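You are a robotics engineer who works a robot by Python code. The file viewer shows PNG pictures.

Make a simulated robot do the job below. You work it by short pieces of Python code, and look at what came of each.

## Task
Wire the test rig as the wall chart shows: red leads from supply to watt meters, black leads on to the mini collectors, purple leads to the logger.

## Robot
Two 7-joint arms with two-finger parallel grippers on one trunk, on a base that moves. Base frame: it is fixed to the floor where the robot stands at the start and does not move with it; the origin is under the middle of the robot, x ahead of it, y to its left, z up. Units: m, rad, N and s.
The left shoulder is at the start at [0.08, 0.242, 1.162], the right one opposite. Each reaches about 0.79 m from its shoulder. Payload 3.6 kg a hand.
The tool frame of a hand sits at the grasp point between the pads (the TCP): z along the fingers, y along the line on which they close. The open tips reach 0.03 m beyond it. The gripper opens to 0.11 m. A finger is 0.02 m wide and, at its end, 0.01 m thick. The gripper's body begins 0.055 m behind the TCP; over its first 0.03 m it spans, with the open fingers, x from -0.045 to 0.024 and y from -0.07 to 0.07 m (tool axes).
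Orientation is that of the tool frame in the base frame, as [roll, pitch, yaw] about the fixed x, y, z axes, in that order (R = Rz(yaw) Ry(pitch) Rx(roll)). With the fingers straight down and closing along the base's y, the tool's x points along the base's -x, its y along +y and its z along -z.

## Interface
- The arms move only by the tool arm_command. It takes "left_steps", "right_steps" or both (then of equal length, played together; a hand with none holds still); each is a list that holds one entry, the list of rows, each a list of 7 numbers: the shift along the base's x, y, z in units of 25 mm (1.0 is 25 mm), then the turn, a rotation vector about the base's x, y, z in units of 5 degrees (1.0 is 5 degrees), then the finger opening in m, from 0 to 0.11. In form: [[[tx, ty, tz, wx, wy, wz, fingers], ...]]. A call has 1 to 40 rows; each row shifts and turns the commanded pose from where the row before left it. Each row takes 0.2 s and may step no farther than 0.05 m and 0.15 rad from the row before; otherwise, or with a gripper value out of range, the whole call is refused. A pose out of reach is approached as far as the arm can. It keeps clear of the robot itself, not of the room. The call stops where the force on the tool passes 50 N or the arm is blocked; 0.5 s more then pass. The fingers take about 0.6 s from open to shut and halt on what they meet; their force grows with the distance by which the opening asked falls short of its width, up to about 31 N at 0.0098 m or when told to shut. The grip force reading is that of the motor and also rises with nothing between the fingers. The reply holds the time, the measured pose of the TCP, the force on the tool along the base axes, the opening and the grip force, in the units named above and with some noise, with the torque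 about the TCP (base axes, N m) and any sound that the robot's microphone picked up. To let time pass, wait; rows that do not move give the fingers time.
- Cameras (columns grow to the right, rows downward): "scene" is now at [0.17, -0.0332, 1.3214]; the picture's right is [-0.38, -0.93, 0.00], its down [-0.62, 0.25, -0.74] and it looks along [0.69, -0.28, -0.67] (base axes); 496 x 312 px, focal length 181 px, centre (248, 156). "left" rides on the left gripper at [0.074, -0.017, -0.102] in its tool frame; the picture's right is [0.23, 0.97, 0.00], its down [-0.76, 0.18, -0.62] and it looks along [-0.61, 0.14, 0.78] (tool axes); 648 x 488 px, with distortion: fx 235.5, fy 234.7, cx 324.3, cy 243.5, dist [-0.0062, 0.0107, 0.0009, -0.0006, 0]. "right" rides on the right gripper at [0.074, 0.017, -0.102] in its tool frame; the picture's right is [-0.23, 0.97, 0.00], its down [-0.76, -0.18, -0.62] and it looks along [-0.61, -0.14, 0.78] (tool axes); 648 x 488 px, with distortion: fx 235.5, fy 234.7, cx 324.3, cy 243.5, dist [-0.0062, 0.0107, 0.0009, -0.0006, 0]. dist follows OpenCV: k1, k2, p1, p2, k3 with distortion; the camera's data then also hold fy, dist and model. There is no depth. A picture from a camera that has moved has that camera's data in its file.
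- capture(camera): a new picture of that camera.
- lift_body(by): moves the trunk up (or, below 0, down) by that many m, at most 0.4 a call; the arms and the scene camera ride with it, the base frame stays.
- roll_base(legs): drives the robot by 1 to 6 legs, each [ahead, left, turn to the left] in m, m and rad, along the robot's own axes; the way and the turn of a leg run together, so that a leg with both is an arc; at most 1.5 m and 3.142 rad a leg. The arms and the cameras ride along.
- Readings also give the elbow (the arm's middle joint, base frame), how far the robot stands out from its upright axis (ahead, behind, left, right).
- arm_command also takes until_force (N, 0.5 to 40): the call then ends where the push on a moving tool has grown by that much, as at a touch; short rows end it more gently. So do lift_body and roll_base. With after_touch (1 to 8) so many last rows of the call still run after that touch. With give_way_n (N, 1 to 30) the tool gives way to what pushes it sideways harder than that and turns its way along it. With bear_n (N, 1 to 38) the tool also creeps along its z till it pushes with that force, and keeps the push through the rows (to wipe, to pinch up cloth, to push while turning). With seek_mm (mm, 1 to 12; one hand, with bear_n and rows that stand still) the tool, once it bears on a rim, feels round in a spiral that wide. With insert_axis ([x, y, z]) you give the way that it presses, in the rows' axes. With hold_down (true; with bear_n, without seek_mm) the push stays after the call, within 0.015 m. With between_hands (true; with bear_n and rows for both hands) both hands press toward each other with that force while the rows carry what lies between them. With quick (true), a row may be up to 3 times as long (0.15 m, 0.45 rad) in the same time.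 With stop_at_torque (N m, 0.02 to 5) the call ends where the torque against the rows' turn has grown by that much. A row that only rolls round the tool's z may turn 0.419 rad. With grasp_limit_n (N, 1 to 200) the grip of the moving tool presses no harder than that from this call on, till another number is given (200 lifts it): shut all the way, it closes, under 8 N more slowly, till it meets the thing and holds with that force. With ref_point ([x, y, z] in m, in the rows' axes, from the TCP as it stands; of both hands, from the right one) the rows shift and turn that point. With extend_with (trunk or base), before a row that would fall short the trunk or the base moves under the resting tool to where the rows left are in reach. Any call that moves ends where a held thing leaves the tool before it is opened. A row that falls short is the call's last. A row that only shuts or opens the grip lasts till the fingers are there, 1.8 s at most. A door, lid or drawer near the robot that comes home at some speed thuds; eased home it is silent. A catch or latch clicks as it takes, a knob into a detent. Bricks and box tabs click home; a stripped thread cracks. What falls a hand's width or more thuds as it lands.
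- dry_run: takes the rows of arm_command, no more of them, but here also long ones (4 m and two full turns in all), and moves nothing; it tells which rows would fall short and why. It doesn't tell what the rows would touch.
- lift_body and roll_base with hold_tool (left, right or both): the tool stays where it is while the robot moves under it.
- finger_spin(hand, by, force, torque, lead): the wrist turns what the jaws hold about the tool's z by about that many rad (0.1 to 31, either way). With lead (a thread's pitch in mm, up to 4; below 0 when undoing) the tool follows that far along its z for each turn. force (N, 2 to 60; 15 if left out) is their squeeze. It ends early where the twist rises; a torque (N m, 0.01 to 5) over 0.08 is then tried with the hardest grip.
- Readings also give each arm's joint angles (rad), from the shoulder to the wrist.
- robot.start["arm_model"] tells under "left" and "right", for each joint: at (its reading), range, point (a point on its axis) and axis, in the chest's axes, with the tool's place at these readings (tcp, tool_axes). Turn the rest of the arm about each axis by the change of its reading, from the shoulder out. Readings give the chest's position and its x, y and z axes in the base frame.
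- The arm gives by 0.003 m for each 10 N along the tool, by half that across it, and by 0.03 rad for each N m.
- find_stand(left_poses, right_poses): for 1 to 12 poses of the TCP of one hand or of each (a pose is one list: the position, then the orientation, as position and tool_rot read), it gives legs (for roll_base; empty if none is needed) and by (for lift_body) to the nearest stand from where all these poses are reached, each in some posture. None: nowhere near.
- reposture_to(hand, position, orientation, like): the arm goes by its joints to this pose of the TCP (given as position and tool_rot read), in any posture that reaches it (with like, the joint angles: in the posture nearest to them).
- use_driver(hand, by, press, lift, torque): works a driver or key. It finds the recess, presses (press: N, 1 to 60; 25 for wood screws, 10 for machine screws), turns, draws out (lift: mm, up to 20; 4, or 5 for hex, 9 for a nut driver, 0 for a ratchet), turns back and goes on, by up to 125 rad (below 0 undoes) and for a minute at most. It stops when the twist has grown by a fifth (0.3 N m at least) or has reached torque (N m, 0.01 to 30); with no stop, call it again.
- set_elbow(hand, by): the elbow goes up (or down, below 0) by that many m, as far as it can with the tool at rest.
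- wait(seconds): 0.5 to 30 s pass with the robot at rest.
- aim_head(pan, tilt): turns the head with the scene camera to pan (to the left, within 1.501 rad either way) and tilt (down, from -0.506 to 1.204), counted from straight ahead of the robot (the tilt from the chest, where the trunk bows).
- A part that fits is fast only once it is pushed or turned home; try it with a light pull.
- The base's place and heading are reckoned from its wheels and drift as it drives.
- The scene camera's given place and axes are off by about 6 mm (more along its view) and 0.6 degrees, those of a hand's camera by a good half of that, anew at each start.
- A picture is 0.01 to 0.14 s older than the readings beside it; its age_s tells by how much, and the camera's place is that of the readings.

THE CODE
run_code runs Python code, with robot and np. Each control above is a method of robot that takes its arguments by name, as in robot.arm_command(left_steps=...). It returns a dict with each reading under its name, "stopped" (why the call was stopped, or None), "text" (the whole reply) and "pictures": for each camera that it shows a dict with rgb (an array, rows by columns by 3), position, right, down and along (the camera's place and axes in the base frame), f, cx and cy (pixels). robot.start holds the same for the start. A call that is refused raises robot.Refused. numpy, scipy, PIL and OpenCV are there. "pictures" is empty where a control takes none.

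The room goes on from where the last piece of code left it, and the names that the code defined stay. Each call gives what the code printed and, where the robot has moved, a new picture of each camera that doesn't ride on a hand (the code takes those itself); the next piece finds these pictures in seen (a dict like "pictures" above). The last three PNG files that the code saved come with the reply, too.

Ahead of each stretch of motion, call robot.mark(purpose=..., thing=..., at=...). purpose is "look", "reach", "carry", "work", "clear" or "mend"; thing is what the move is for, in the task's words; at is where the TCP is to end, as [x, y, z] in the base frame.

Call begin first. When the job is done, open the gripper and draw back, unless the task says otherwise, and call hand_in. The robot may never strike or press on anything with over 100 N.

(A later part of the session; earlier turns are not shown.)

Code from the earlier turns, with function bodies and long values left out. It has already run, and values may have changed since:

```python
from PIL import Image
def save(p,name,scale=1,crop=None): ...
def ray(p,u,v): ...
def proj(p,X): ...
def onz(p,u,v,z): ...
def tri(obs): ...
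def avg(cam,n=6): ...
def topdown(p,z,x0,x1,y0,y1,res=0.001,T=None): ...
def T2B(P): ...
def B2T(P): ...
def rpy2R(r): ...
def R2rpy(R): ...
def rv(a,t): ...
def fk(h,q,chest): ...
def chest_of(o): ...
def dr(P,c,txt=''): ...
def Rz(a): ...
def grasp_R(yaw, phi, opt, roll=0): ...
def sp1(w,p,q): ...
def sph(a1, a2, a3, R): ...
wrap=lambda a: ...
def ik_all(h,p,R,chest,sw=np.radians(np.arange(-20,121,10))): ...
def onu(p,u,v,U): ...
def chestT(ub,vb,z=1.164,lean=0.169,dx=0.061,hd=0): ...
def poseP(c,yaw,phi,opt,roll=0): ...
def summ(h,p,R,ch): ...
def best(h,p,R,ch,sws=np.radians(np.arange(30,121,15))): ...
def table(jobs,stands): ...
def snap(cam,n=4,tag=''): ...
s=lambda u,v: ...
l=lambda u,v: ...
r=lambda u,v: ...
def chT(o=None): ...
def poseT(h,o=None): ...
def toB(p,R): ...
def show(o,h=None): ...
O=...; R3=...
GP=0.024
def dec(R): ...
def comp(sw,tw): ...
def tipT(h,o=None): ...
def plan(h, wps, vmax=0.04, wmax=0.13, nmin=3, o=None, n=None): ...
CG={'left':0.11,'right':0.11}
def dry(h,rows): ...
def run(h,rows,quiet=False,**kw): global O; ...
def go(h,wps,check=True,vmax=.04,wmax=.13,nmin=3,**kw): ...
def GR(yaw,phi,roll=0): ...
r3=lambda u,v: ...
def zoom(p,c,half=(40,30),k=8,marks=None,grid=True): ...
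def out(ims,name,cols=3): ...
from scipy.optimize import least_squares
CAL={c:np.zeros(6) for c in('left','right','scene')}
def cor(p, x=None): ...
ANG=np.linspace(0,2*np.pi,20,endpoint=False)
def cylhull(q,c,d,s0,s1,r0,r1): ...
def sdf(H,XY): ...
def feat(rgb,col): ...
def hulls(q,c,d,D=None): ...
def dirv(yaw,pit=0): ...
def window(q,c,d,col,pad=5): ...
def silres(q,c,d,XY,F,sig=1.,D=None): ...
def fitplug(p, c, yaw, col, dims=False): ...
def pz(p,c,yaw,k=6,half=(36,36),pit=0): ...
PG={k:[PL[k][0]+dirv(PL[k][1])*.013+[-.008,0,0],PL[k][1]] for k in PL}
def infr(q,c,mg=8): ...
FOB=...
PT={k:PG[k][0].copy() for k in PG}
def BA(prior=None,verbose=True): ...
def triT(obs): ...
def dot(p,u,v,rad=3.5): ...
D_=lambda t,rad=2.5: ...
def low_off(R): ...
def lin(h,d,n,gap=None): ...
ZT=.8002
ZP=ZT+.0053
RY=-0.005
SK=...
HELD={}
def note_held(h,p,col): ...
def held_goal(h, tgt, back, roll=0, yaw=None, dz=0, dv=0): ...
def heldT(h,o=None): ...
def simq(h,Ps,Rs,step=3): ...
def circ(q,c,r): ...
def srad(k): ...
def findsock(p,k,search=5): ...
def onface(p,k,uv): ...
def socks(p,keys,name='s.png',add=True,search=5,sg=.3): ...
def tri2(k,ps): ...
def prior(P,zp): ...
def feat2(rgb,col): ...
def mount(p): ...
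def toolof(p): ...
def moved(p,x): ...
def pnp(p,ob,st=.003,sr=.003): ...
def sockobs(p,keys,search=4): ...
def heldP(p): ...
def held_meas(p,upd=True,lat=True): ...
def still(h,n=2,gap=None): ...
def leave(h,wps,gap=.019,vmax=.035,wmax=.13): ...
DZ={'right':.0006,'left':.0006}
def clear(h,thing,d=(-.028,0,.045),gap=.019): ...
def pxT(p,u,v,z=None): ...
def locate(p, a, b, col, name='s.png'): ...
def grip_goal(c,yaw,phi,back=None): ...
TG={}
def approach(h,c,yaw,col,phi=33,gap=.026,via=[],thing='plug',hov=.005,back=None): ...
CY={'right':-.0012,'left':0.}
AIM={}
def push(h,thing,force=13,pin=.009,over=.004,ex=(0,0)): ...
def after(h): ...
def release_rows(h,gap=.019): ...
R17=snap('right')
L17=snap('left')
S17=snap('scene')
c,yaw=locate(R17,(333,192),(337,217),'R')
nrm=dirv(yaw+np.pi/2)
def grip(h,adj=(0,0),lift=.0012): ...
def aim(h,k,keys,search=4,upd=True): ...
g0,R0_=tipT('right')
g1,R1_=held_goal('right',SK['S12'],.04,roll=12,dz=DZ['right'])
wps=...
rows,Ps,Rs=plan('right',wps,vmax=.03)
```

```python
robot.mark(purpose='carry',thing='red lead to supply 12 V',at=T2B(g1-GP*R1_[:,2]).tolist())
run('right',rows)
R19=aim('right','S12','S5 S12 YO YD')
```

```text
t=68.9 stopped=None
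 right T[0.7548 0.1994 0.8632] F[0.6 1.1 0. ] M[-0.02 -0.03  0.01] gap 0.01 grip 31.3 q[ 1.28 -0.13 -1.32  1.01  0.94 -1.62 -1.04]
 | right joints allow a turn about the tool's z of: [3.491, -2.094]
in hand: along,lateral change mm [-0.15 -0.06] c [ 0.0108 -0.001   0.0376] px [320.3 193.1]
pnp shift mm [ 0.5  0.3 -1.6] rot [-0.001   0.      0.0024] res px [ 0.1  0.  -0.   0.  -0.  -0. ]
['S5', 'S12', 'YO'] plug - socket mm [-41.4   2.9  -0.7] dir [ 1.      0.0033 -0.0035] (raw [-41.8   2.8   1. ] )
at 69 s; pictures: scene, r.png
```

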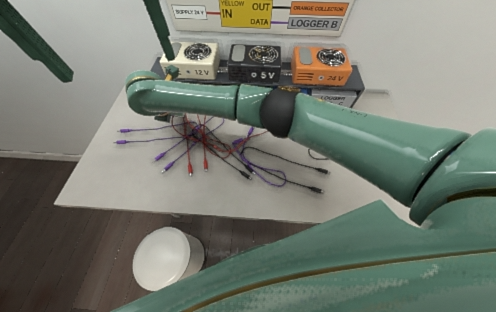

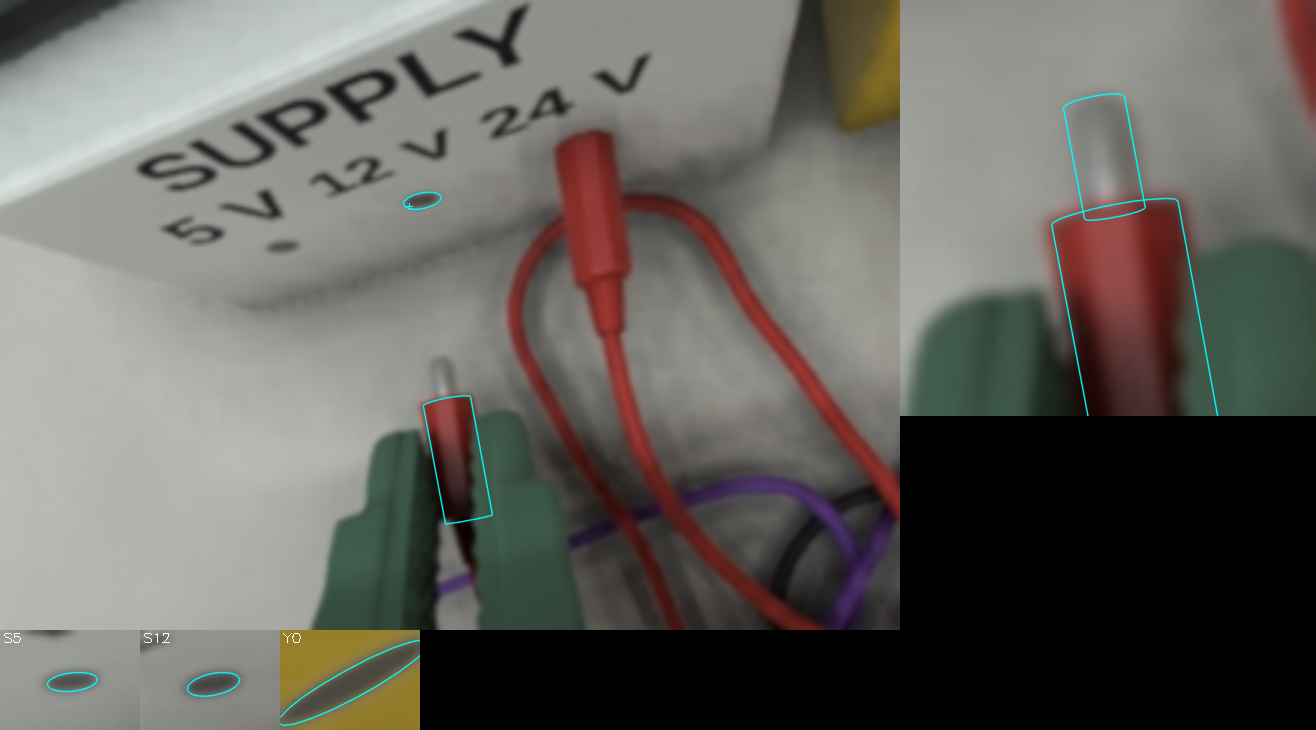

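```python
S19=snap('scene');L19=snap('left')
save(S19,'s.png',7,(150,105,340,205));save(L19,'l.png',4,(100,0,420,200))
```

```text
at 69 s; pictures: s.png, l.png
```

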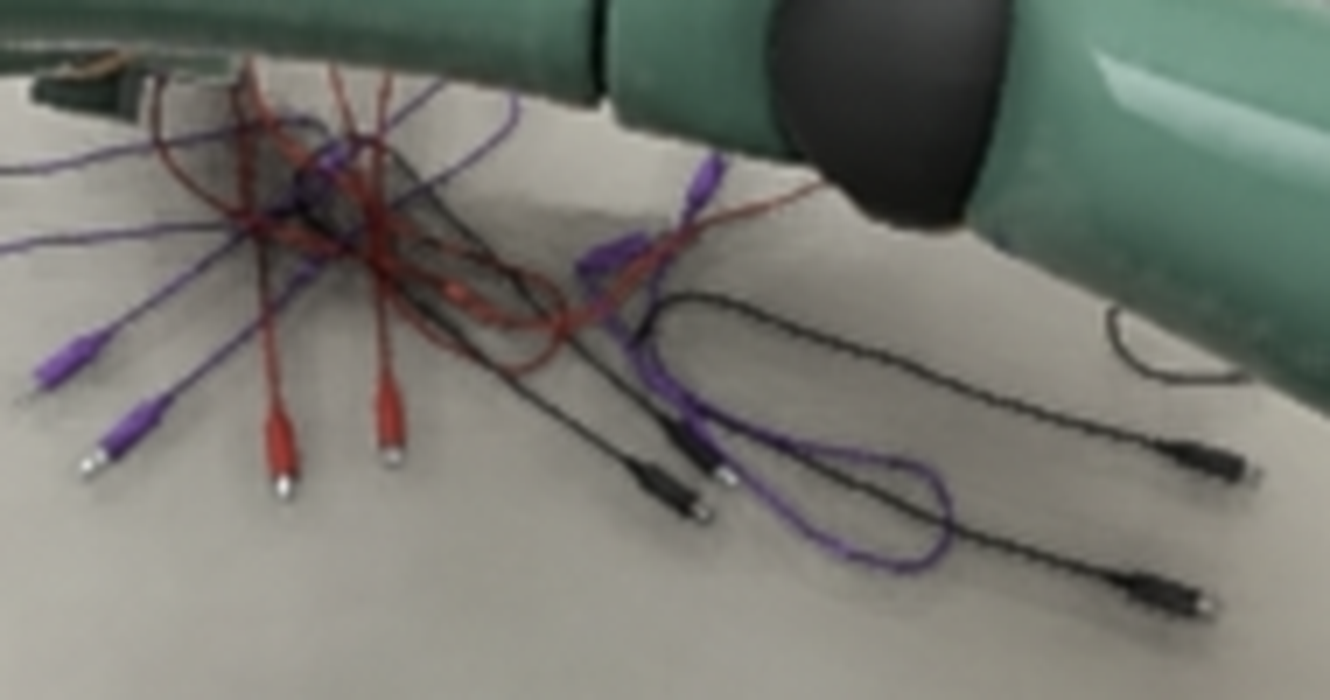

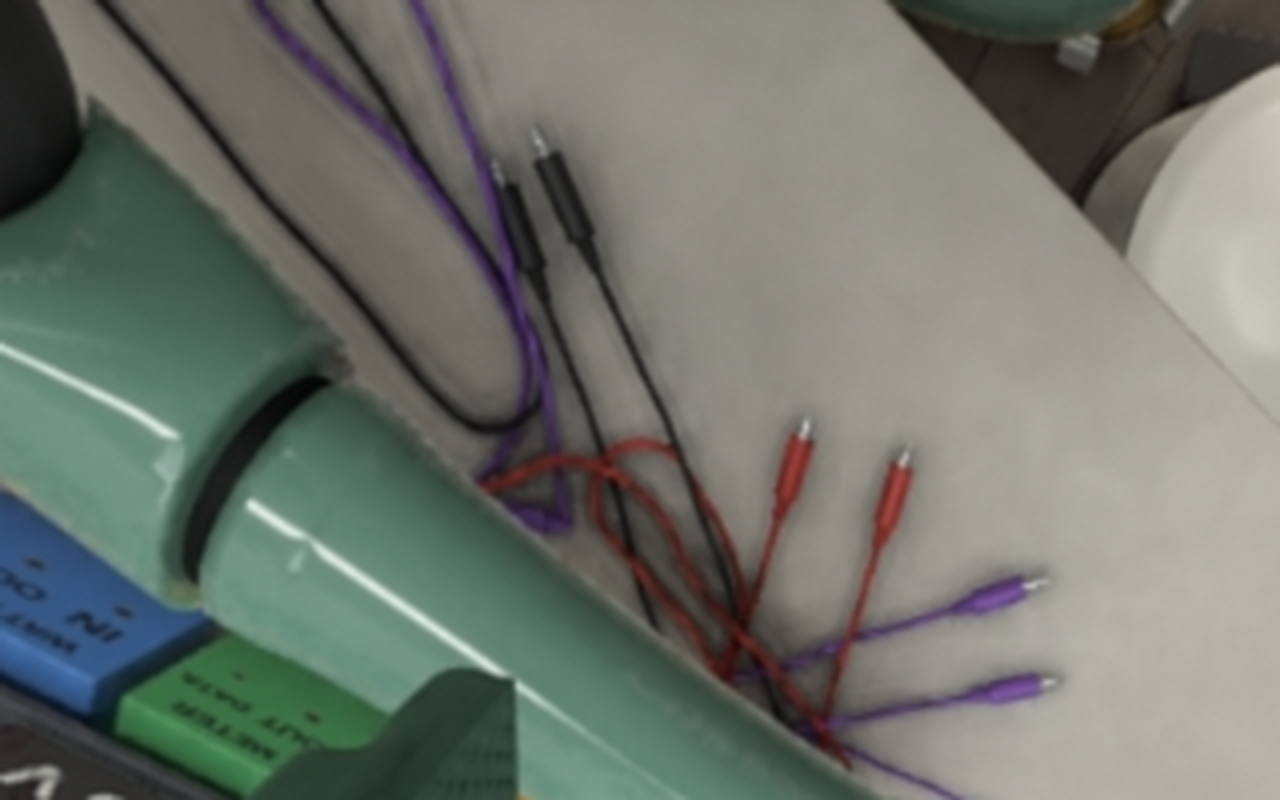

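```python
push('right','red plug into supply 12 V',force=14,over=.0065,ex=(0,-.0002));
```

```text
t=73.7 stopped=stopped in row 19 (right hand): the force on the tool changed by as much as was asked; the commanded pose now lies on the row's line, as far along as the tool got
 right T[0.7953 0.1958 0.8652] F[-6.1 -3.4  0.9] M[-0.01  0.15 -0.02] gap 0.01 grip 30.6 q[ 1.33 -0.16 -1.29  0.81  0.94 -1.47 -1.21]
 | right joints allow a turn about the tool's z of: [4.538, -1.92] | heard: snap | stopped in row 19 (right hand): the force on the tool changed by as much as was asked; the commanded pose now lies on the row's line, as far along as the tool got
in hand: along,lateral change mm [ 0.06 -0.24] c [ 0.0108 -0.0012  0.0377] px [319.9 193.1]
plug - socket now mm [0.6 0.3 0.2] dir [ 0.9999  0.0025 -0.0129]
at 74 s; pictures: scene, l.png
```

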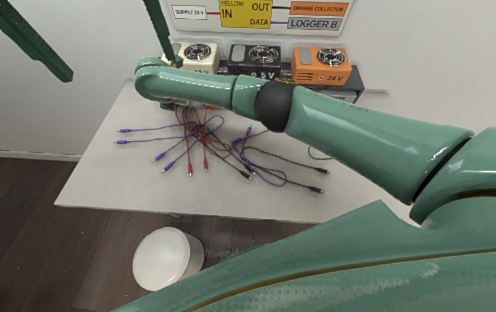

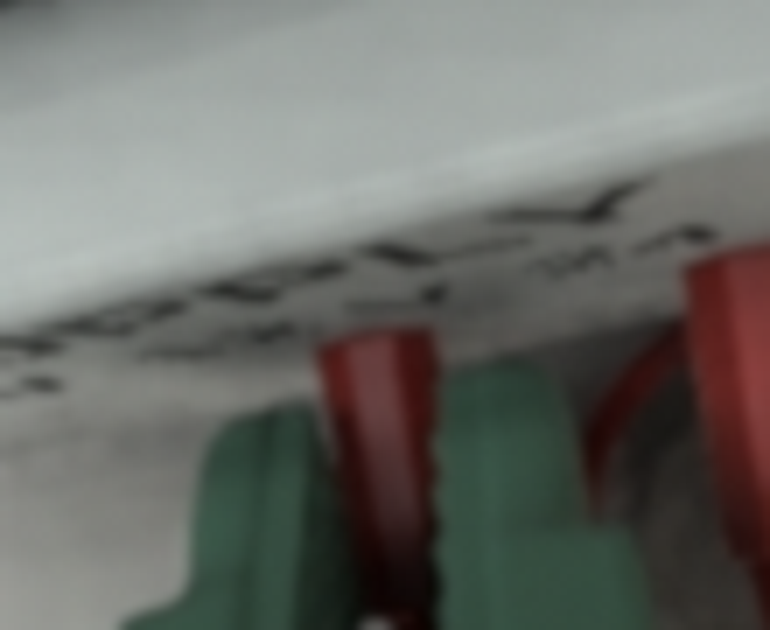

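```python
clear('right','red plug in supply 12 V',d=(-.028,-.004,.045),gap=.018)
robot.mark(purpose='reach',thing='second red lead, other plug',at=T2B([.745,-.17,.83]).tolist())
go('right',[(np.array([.75,0.03,.91]),GR(-15,30,3),.026),(np.array([.74,-.17,.895]),GR(-50,30),.026)],vmax=.035)
R20=snap('right');L20=snap('left');S20=snap('scene')
save(R20,'r.png',3,(100,60,540,310));save(L20,'l.png',4,(100,0,420,260))
Image.fromarray(topdown(cor(S20),.803,0.48,0.86,-0.42,0.42,0.00065)).save('s.png')
```

```text
t=76.3 stopped=None
 right T[0.7696 0.1925 0.91  ] F[-0.3 -0.2 -0.6] M[ 0.   -0.01  0.01] gap 0.0181 grip 0.1 q[ 1.34 -0.1  -1.24  1.07  1.02 -1.74 -1.05]
 | right joints allow a turn about the tool's z of: [4.538, -2.094]
t=79.2 stopped=None
 right T[ 0.7325 -0.1609  0.916 ] F[-0.2  0.4 -0.1] M[ 0.    0.01 -0.03] gap 0.0261 grip 0.0 q[ 1.59  0.76 -1.67  2.03  2.01 -2.41  0.33]
 | right joints allow a turn about the tool's z of: [2.793, -3.491]
at 79 s; pictures: scene, r.png, l.png, s.png
```

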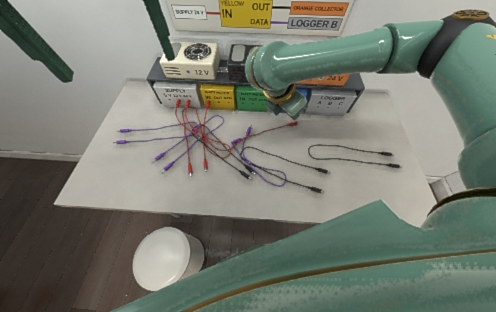

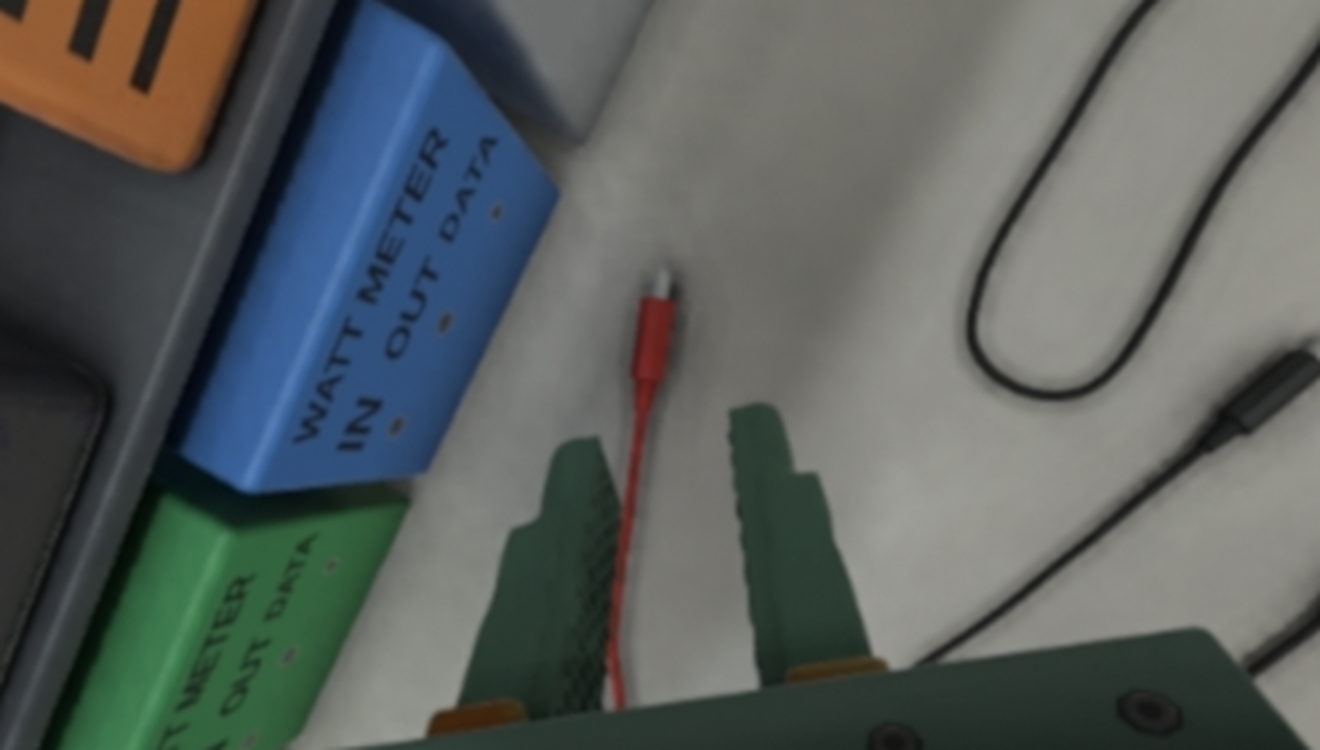

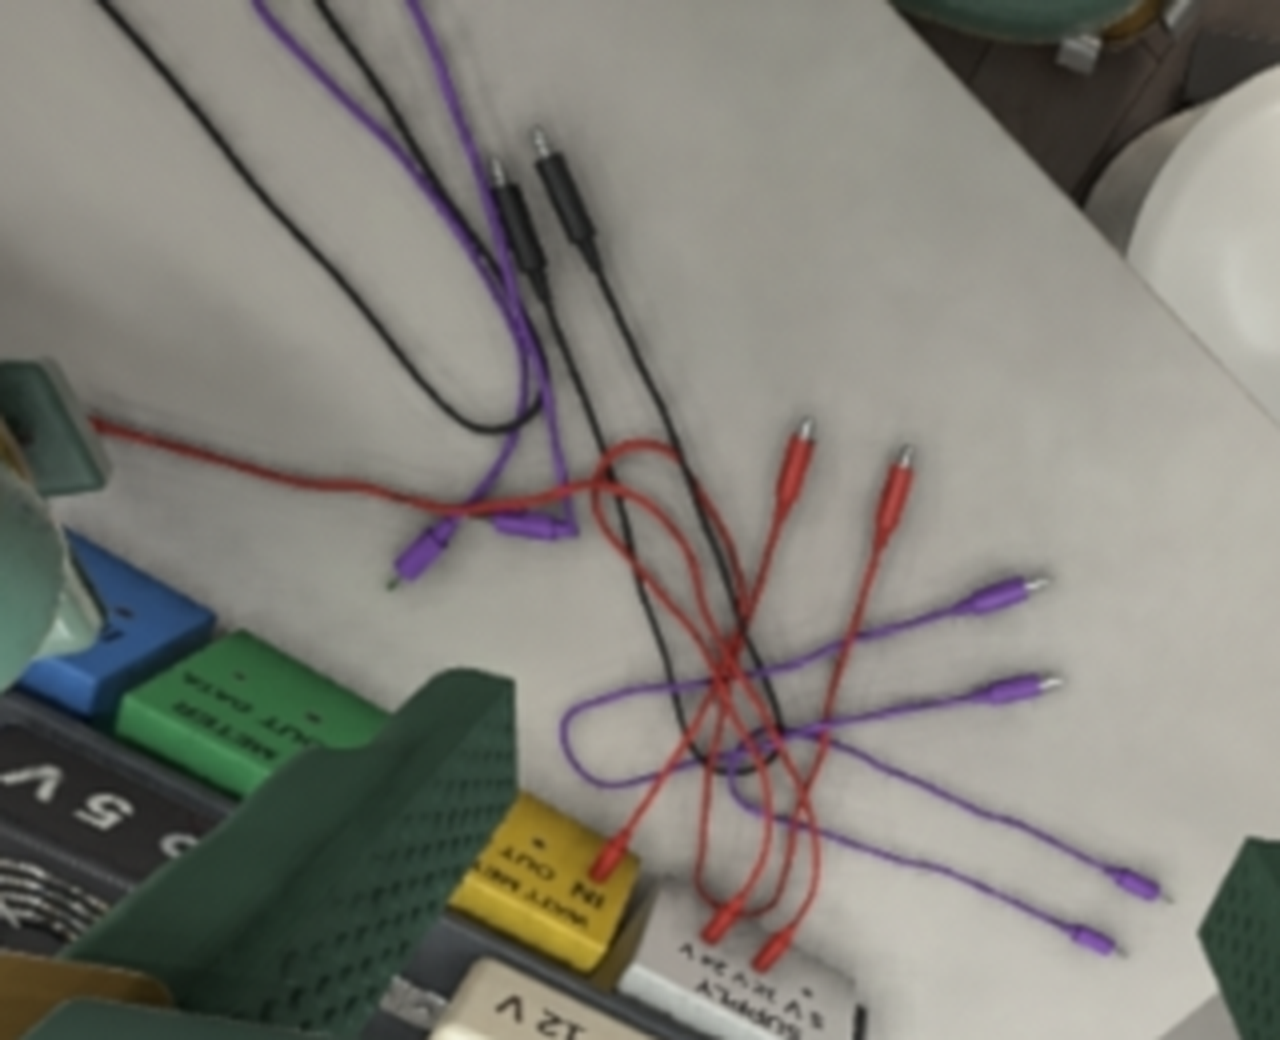

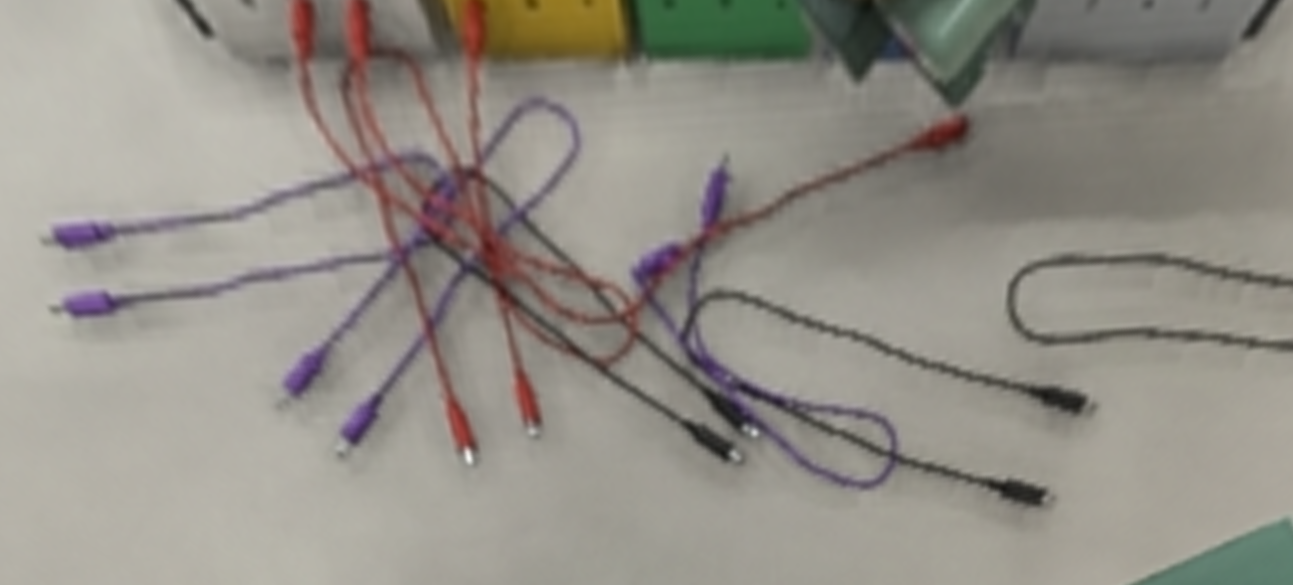

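```python
c,yaw=locate(R20,(318.5,160),(315,185),'R')
t,R=toolof(R3);q=cor(R3)
for u,v in((110,381),(555,332),(149,321),(502,270)):
    o_,d_=ray(q,u,v);o_=R.T@(o_-t);d_=R.T@d_;print((u,v),o_+d_*(.022-o_[0])/d_[0])
HB=np.array([[x,y,z] for x in(-.045,-.02,0,.024) for y in np.linspace(-.06,.06,7) for z in(-.055,-.085,-.11)]+[[x,y,z] for x in(.06,.09,.11) for y in(-.035,.035) for z in(-.09,-.14)]+[[.05*np.cos(a),.05*np.sin(a),z] for a in ANG for z in(-.13,-.19,-.23)])
BOX=[([.822,-.39,.8],[.95,.29,.893]),([.84,-.41,.8],[1,.31,.905]),([.843,-.34,.9],[.96,.24,.967]),([0,-1,0],[1,1,.8])]
def clearance(g,R):
    P=g+(HB-[0,0,GP])@R.T
    return [round(float(np.linalg.norm(np.maximum(0,np.maximum(np.array(a)-P,P-np.array(b))),axis=1).min()),4) for a,b in BOX]
for dy in(0,8,15): print(dy,clearance(*grip_goal(c,yaw+np.radians(dy),33)))
```

```text
plug [ 0.7774 -0.2067  0.8055] yaw -70.4 err 0.059
(110, 381) [ 0.022  -0.0562 -0.0743]
(555, 332) [ 0.022   0.0541 -0.0744]
(149, 321) [ 0.022  -0.0568 -0.0556]
(502, 270) [ 0.022   0.0541 -0.0559]
0 [0.0007, 0.0187, 0.0239, 0.0524]
8 [0.0088, 0.0268, 0.0274, 0.0524]
15 [0.0165, 0.0345, 0.028, 0.0524]
at 79 s; pictures: s.png
```

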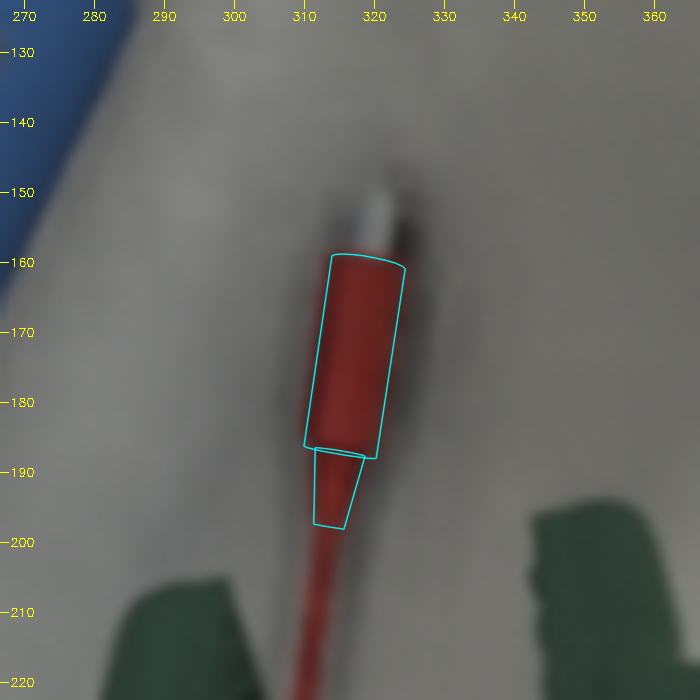

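```python
def eff(c,yaw,dy): return c-dirv(yaw)*.018+dirv(yaw+np.radians(dy))*.018,yaw+np.radians(dy)
def approach(h,c,yaw,col,phi=33,gap=.026,via=[],thing='plug',hov=.005,back=None,dy=0,side=0,top=.03):
    g,R=grip_goal(*eff(c,yaw,dy),phi,back);TG[h]=dict(c=c,yaw=yaw,col=col,phi=phi,back=back,dy=dy);g=g-R[:,1]*CY[h]+dirv(yaw+np.pi/2)*side
    robot.mark(purpose='reach',thing=thing,at=T2B(g-GP*R[:,2]).tolist())
    go(h,via+[(g+[0,0,top],R,gap),(g+[0,0,hov],R,gap)],vmax=.03)
    return relook(h)
def relook(h):
    T=TG[h];p=snap(h,3);f=fitplug(p,T['c'],T['yaw'],T['col']);t,Rn=toolof(p);gn=t+GP*Rn[:,2]
    if abs(wrap(f[1]-T['yaw']))<.06: f=(f[0],(f[1]+T['yaw'])/2,f[2])
    c2,y2=eff(f[0],f[1],T['dy']);g2,R2_=grip_goal(c2,y2,T['phi'],T['back']);yh=np.arctan2(Rn[1,0],Rn[0,0])
    T.update(c=f[0],yaw=f[1],d=g2-gn,dyaw=wrap(y2-yh),pic=p);d=T['d']-Rn[:,1]*CY[h]
    print('plug',f[0],'yaw %.1f err %.3f'%(np.degrees(f[1]),f[2]),'to go mm: along %.1f left %.1f down %.1f'%(d@dirv(yh)*1e3,d@dirv(yh+np.pi/2)*1e3,-d[2]*1e3),'dyaw %.1f'%np.degrees(T['dyaw']))
    out([pz(p,f[0],f[1],7,(70,55))],'r.png');return p
approach('right',c,yaw,'R',gap=.024,dy=12,thing='second red lead, other plug');
```

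```text
t=80.8 stopped=None
 right T[ 0.7655 -0.1825  0.8352] F[ 0.5  0.1 -0.7] M[-0.01  0.   -0.04] gap 0.0245 grip 0.0 q[ 1.37  0.73 -1.63  1.78  1.74 -2.3   0.23]
 | right joints allow a turn about the tool's z of: [2.793, -3.316]
plug [ 0.7773 -0.2068  0.8055] yaw -70.3 err 0.062 to go mm: along 1.9 left 0.9 down 4.0 dyaw -0.1
at 81 s; pictures: scene, r.png
```

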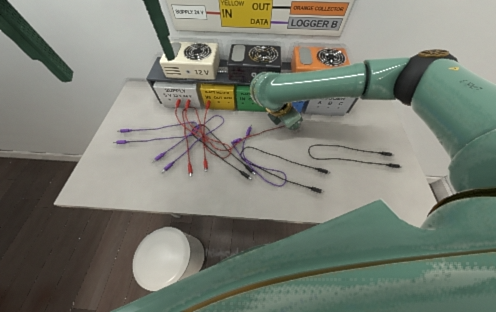

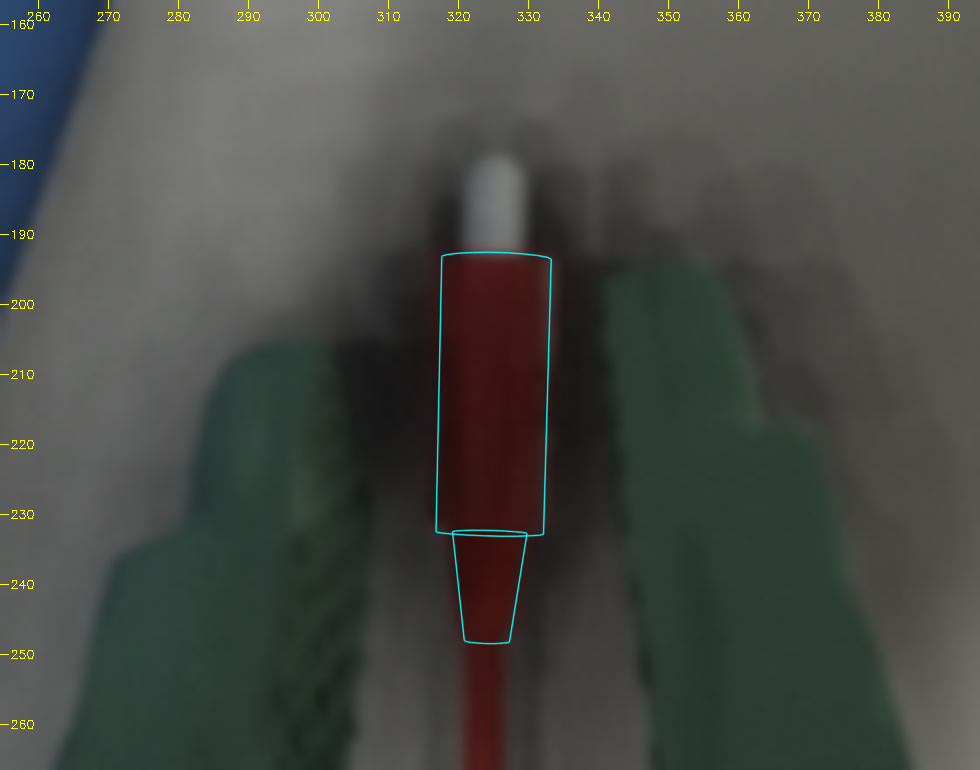

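```python
R21=grip('right')
g0,R0_=tipT('right');g1,R1_=held_goal('right',SK['BI'],.04,dz=DZ['right'])
wps=[(g0+[-.012,.008,.03],GR(-50,33),None),(g1,R1_,None)]
rows,Ps,Rs=plan('right',wps,vmax=.03);print(len(rows),dry('right',rows+lin('right',[.045,0,0],1)));print([min(clearance(p_+GP*r_[:,2],r_)) for p_,r_ in zip(Ps,Rs)])
```

```text
t=83.8 stopped=None
 right T[ 0.7675 -0.1827  0.832 ] F[ 0.  -0.5  0.3] M[ 0.02 -0.01  0.02] gap 0.0097 grip 30.8 q[ 1.36  0.72 -1.63  1.77  1.73 -2.29  0.22]
 | right joints allow a turn about the tool's z of: [2.793, -3.316] | a touch in row 8; it went on from row 10
tips over table (camera) 0.0012
in hand: along,lateral change mm [2.43 0.18] c [ 0.0111 -0.001   0.038 ] px [320.2 192.4]
10 every row is in reach
[0.0086, 0.0143, 0.0359, 0.0441, 0.0452, 0.046, 0.0476, 0.0501, 0.0537, 0.0566, 0.0575]
at 84 s; pictures: scene, l.png
```

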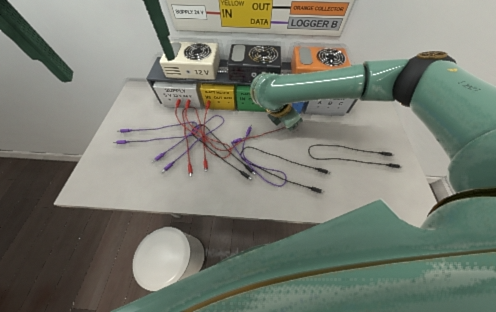

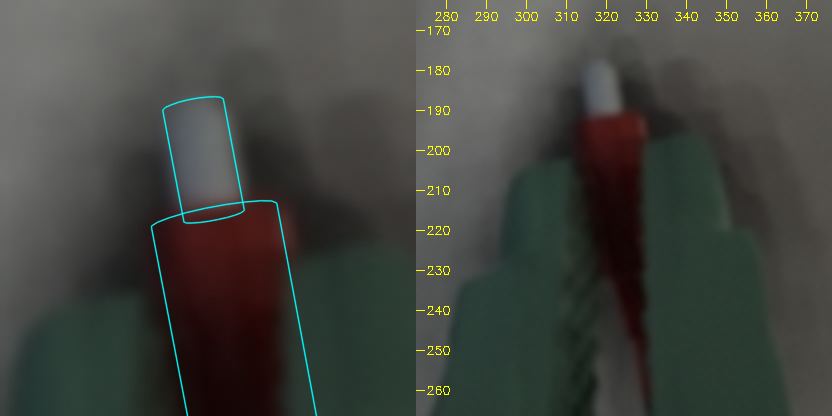

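```python
for ks,vc in((('S5','S12','S24'),.2032),(('YI','YO','YD'),.0645),(('GI','GO','GD'),-.052),(('BI','BO','BD'),-.1685),(('LA','LB','LC'),-.3073)):
    for i,k in enumerate(ks): v=vc+.034*(1-i);SK[k]=np.array([.8234-RY*(v+.052),v,.8374])
robot.mark(purpose='carry',thing='red lead to blue watt meter IN',at=T2B(g1-GP*R1_[:,2]).tolist())
run('right',rows)
R22=aim('right','BI','GI GO GD BI BO BD')
```

```text
t=86.1 stopped=None
 right T[ 0.7522 -0.1364  0.8647] F[-0.4  0.8  0.4] M[ 0.   -0.01  0.03] gap 0.0097 grip 31.2 q[ 1.27  0.89 -1.52  2.13  1.17 -1.86 -0.83]
 | right joints allow a turn about the tool's z of: [5.061, -2.269]
in hand: along,lateral change mm [-0.01 -0.2 ] c [ 0.011 -0.001  0.038] px [320.2 192.4]
pnp shift mm [ 1.2 -0.3 -3.6] rot [ 0.0005 -0.     -0.0023] res px [-0.1 -0.1  0.  -0.   0.2  0.  -0.2  0.1  0.  -0.   0.  -0. ]
['GI', 'GO', 'GD', 'BI', 'BO', 'BD'] plug - socket mm [-40.7   0.3  -2.3] dir [ 1.     -0.0071  0.0002] (raw [-41.9   0.6   1.3] )
at 86 s; pictures: scene, r.png
```

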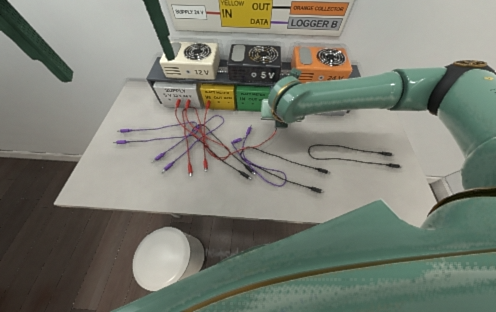

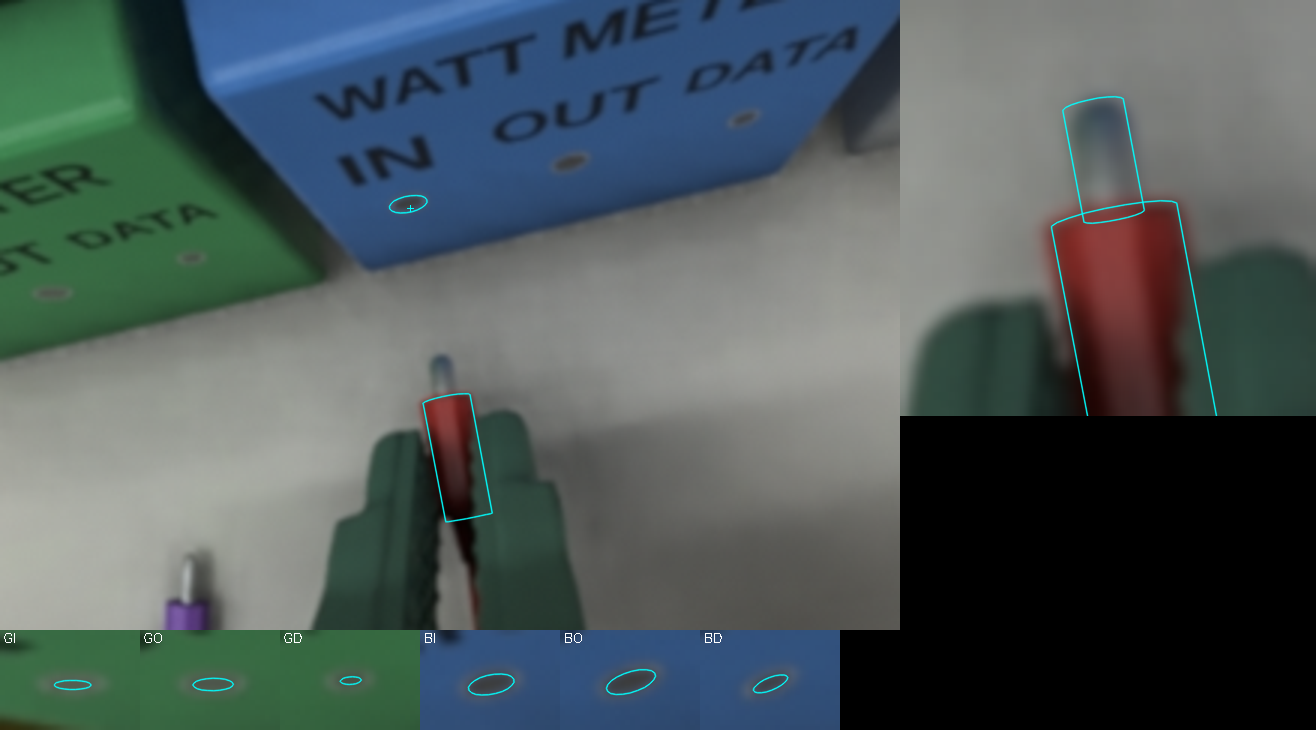

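```python
push('right','red plug into blue watt meter IN',force=14,over=.0065,ex=(0,-.0006));
```

```text
t=90.0 stopped=None
 right T[ 0.7934 -0.136   0.8662] F[-12.5  -3.7   2.1] M[-0.02  0.24 -0.11] gap 0.0097 grip 32.0 q[ 1.3   0.88 -1.48  1.98  1.18 -1.74 -1.01]
 | right joints allow a turn about the tool's z of: [5.236, -2.094] | heard: snap
in hand: along,lateral change mm [ 0.02 -0.31] c [ 0.0111 -0.0013  0.038 ] px [319.7 192.5]
plug - socket now mm [ 1.  -0.2 -0.4] dir [ 0.9999 -0.0032 -0.0122]
at 90 s; pictures: scene, l.png
```

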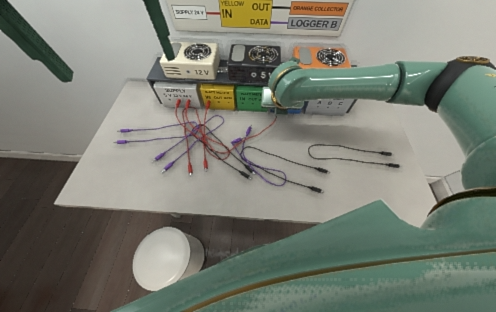

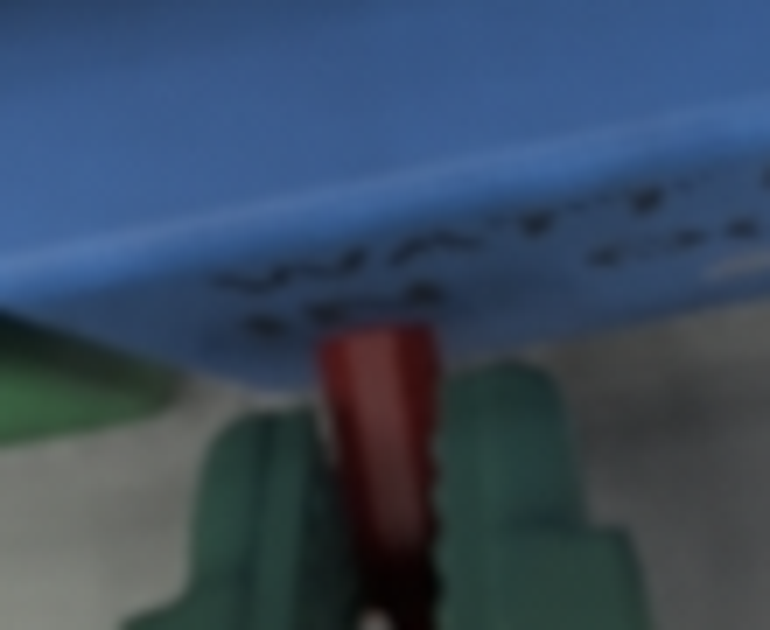

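```python
clear('right','red plug in blue watt meter IN')
robot.mark(purpose='reach',thing='black lead at the right',at=T2B([.672,-.465,.83]).tolist())
go('right',[(np.array([.74,-.28,.91]),GR(-40,25),.026),(np.array([.675,-.465,.90]),GR(-96,28),.026)],vmax=.04)
R23=snap('right');L23=snap('left');S23=snap('scene')
save(R23,'r.png',3,(100,60,540,310));save(L23,'l.png',4,(100,0,420,260))
for k in('R1a','R1b'):
    f=fitplug(L23,PT[k]+dirv(np.radians(196))*.013,np.radians(196),'R');print(k,f[0],np.degrees(f[1]));PG[k]=[np.r_[f[0][:2],ZP],f[1]]
for phi in(33,28):
    g,R=grip_goal(*PG['R1a'],phi)
    rows,Ps,Rs=plan('left',[(g+[0,0,.07],R,.026),(g,R,.026),(g+[0,.01,.05],R,.026),(np.array([.66,.22,.91]),GR(100,15),None),(np.array([.765,.237,.845]),GR(0,phi),None),(np.array([.81,.237,.845]),GR(0,phi),None)],vmax=.05,wmax=.145)
    print(phi,len(rows));print(dry('left',rows[:40]))
simq('left',Ps,Rs)
```

```text
t=92.3 stopped=None
 right T[ 0.7716 -0.1355  0.9115] F[-0.6  0.9  0.5] M[0.01 0.   0.  ] gap 0.0188 grip 0.2 q[ 1.37  0.92 -1.46  2.13  1.32 -1.91 -0.89]
 | right joints allow a turn about the tool's z of: [4.014, -2.094]
t=95.9 stopped=None
 right T[ 0.6733 -0.4544  0.9219] F[0.5 0.4 0.6] M[-0.01  0.02  0.02] gap 0.0256 grip 0.0 q[ 1.42  1.66 -1.53  2.21  1.97 -2.19  0.3 ]
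 | right joints allow a turn about the tool's z of: [2.618, -3.316]
R1a [0.569  0.1174 0.8052] 197.56534118382422
R1b [0.5865 0.0753 0.8052] 194.74669761569677
33 37
left hand would fall short: row 3 (row 3: joint 5 at its end (1 is at the shoulder); short by 0.027 m and 0.105 rad; another posture of the arm reaches the last pose; with extend_with the robot looks for a place from which the rows are in reach)
28 36
every row is in reach
0 [0.561 0.106 1.177] NONE  
3 [0.579 0.117 1.089] NONE  
6 [0.593 0.125 0.941] sw 70-110 [ 1.54  0.26 -1.45  1.41  2.66 -2.34  1.96] 0.2
9 [0.594 0.132 0.87 ] sw 60-120 [ 1.32  0.23 -1.33  1.32  2.46 -2.4   1.9 ] 0.4
12 [0.608 0.173 0.915] sw 70-130 [ 1.51  0.31 -1.45  1.38  2.49 -2.37  1.51] 0.37
15 [0.624 0.19  0.926] sw 70-130 [ 1.65  0.31 -1.61  1.41  2.38 -2.2   0.99] 0.48
18 [0.641 0.203 0.931] sw 70-130 [ 1.66  0.31 -1.61  1.43  2.24 -2.2   0.57] 0.62
21 [0.659 0.213 0.933] sw 70-130 [ 1.66  0.31 -1.61  1.45  2.09 -2.13  0.11] 0.72
24 [0.673 0.22  0.927] sw 50-130 [ 1.65  0.36 -1.61  1.49  1.92 -1.96 -0.4 ] 0.76
27 [0.682 0.225 0.913] sw 30-130 [ 1.63  0.43 -1.62  1.56  1.75 -1.75 -0.9 ] 0.83
30 [0.693 0.231 0.894] sw 30-130 [ 1.58  0.49 -1.63  1.59  1.57 -1.51 -1.41] 0.89
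33 [0.72  0.236 0.872] sw 30-130 [ 1.52  0.5  -1.64  1.52  1.41 -1.24 -1.96] 0.9
36 [0.799 0.237 0.866] sw 30-130 [ 1.61  0.25 -1.8   1.06  1.61 -0.98 -2.35] 0.65
at 96 s; pictures: scene, r.png, l.png
```

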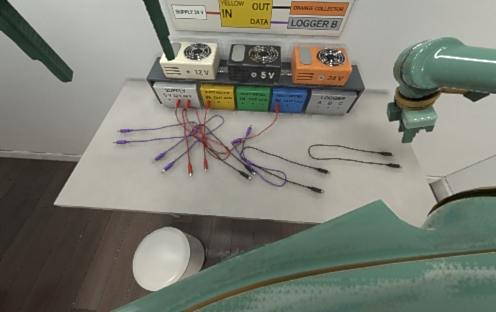

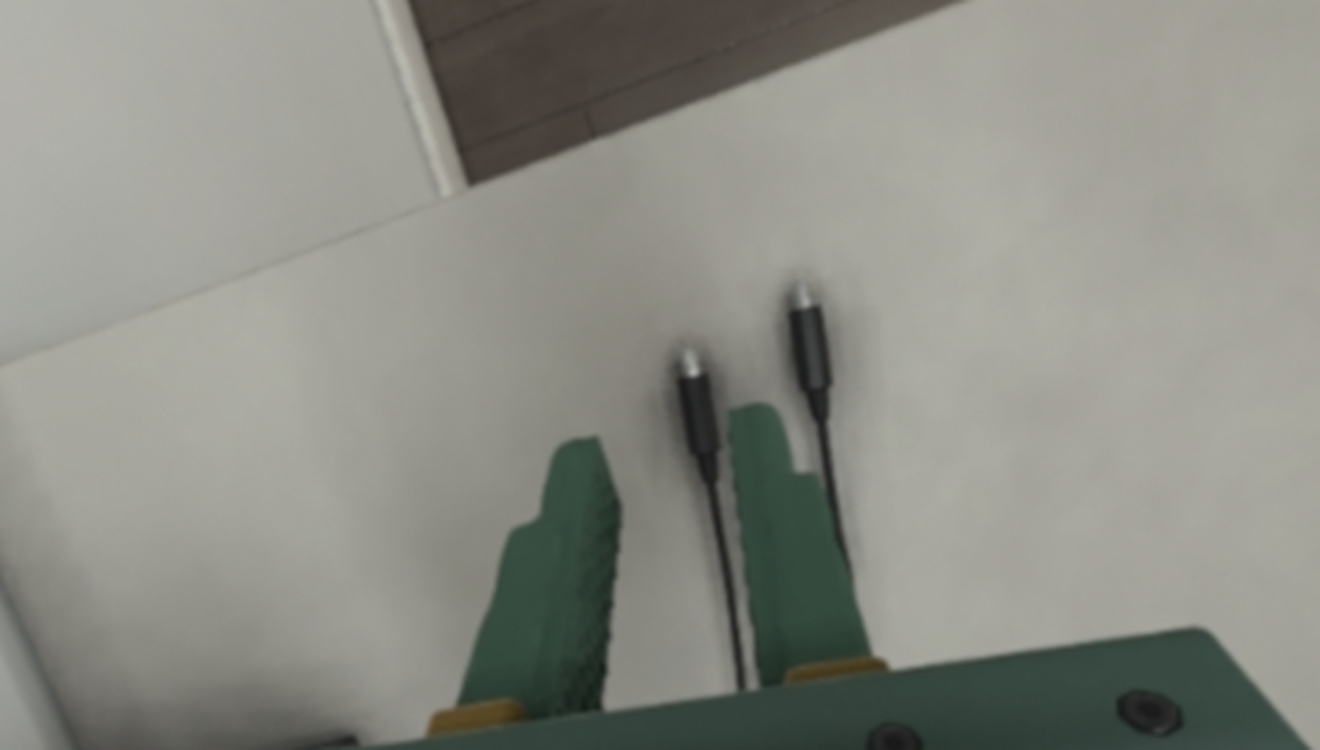

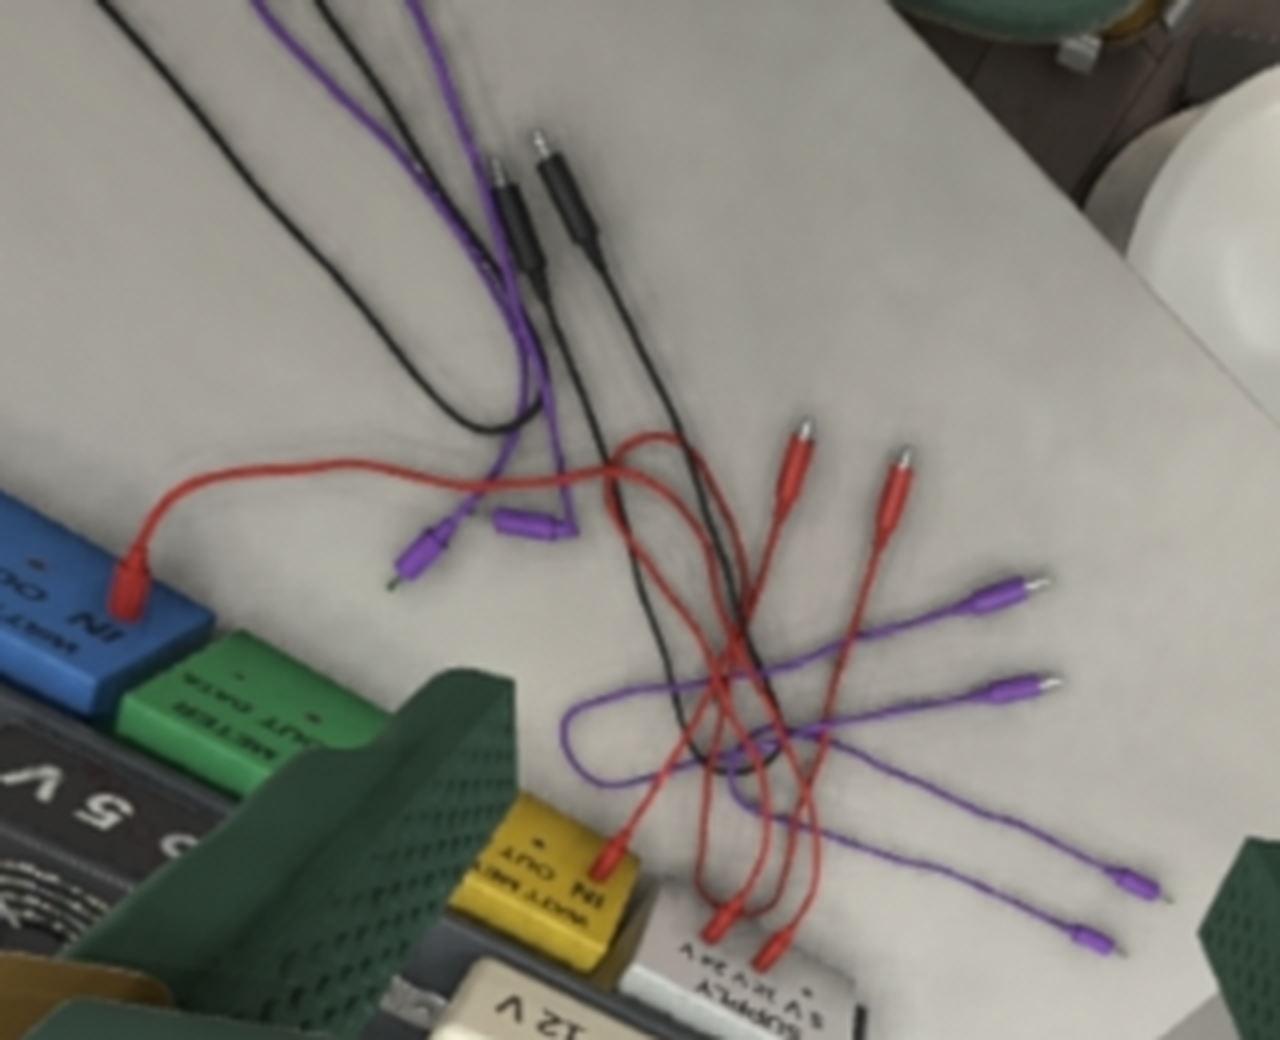

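```python
for h in('right','left'):
    fo=[x for x in FOB if x[1]==h and x[0]['obs'][h+'_finger_gap']>.1]
    def f(x):
        r=[]
        for p,h_,sy,sx,u,v in fo:
            t,R=toolof(p);r+=list(proj(cor(p,np.r_[x,CAL[h][3:]]),t+R@[sx*.0094,sy*.055,.0277])[0]-[u,v])
        return r
    so=least_squares(f,CAL[h][:3],x_scale=.001);print(h,so.x,'CAL',CAL[h][:3],'diff',CAL[h][:3]-so.x,so.fun.round(1))
g,R=grip_goal(*PG['R1a'],32)
via=[(np.array([.585,.125,1.0]),GR(198,12),.05)]
rows,Ps,Rs=plan('left',via+[(g+[0,0,.03],R,.026),(g,R,.026)],vmax=.03);t_=dry('left',rows);print(t_)
if 'every row' in t_: L24=approach('left',*PG['R1a'],'R',phi=32,via=via,thing='third red lead, plug',hov=.013)
```

```text
right [-0.001  -0.0017 -0.0016] CAL [-0.002  -0.0025 -0.002 ] diff [-0.001  -0.0008 -0.0004] [-0.   0.2  0.1  0.1  0.1 -0.1 -0.1 -0.2]
left [0.0014 0.0032 0.0061] CAL [0.0026 0.0041 0.0057] diff [ 0.0011  0.0009 -0.0003] [ 0.2 -0.2 -0.2  0.   0.  -0.1 -0.1  0.3]
every row is in reach
t=99.3 stopped=None
 left T[0.5955 0.1253 0.8432] F[0.9 0.1 1. ] M[ 0.    0.   -0.01] gap 0.0262 grip 0.0 q[ 1.64  0.15 -1.97  1.19  2.65 -1.83  1.41]
 | left joints allow a turn about the tool's z of: [5.061, -1.745]
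plug [0.5683 0.1163 0.8055] yaw 197.6 err 0.098 to go mm: along -0.0 left 1.1 down 12.9 dyaw 0.1
at 99 s; pictures: scene, r.png
```

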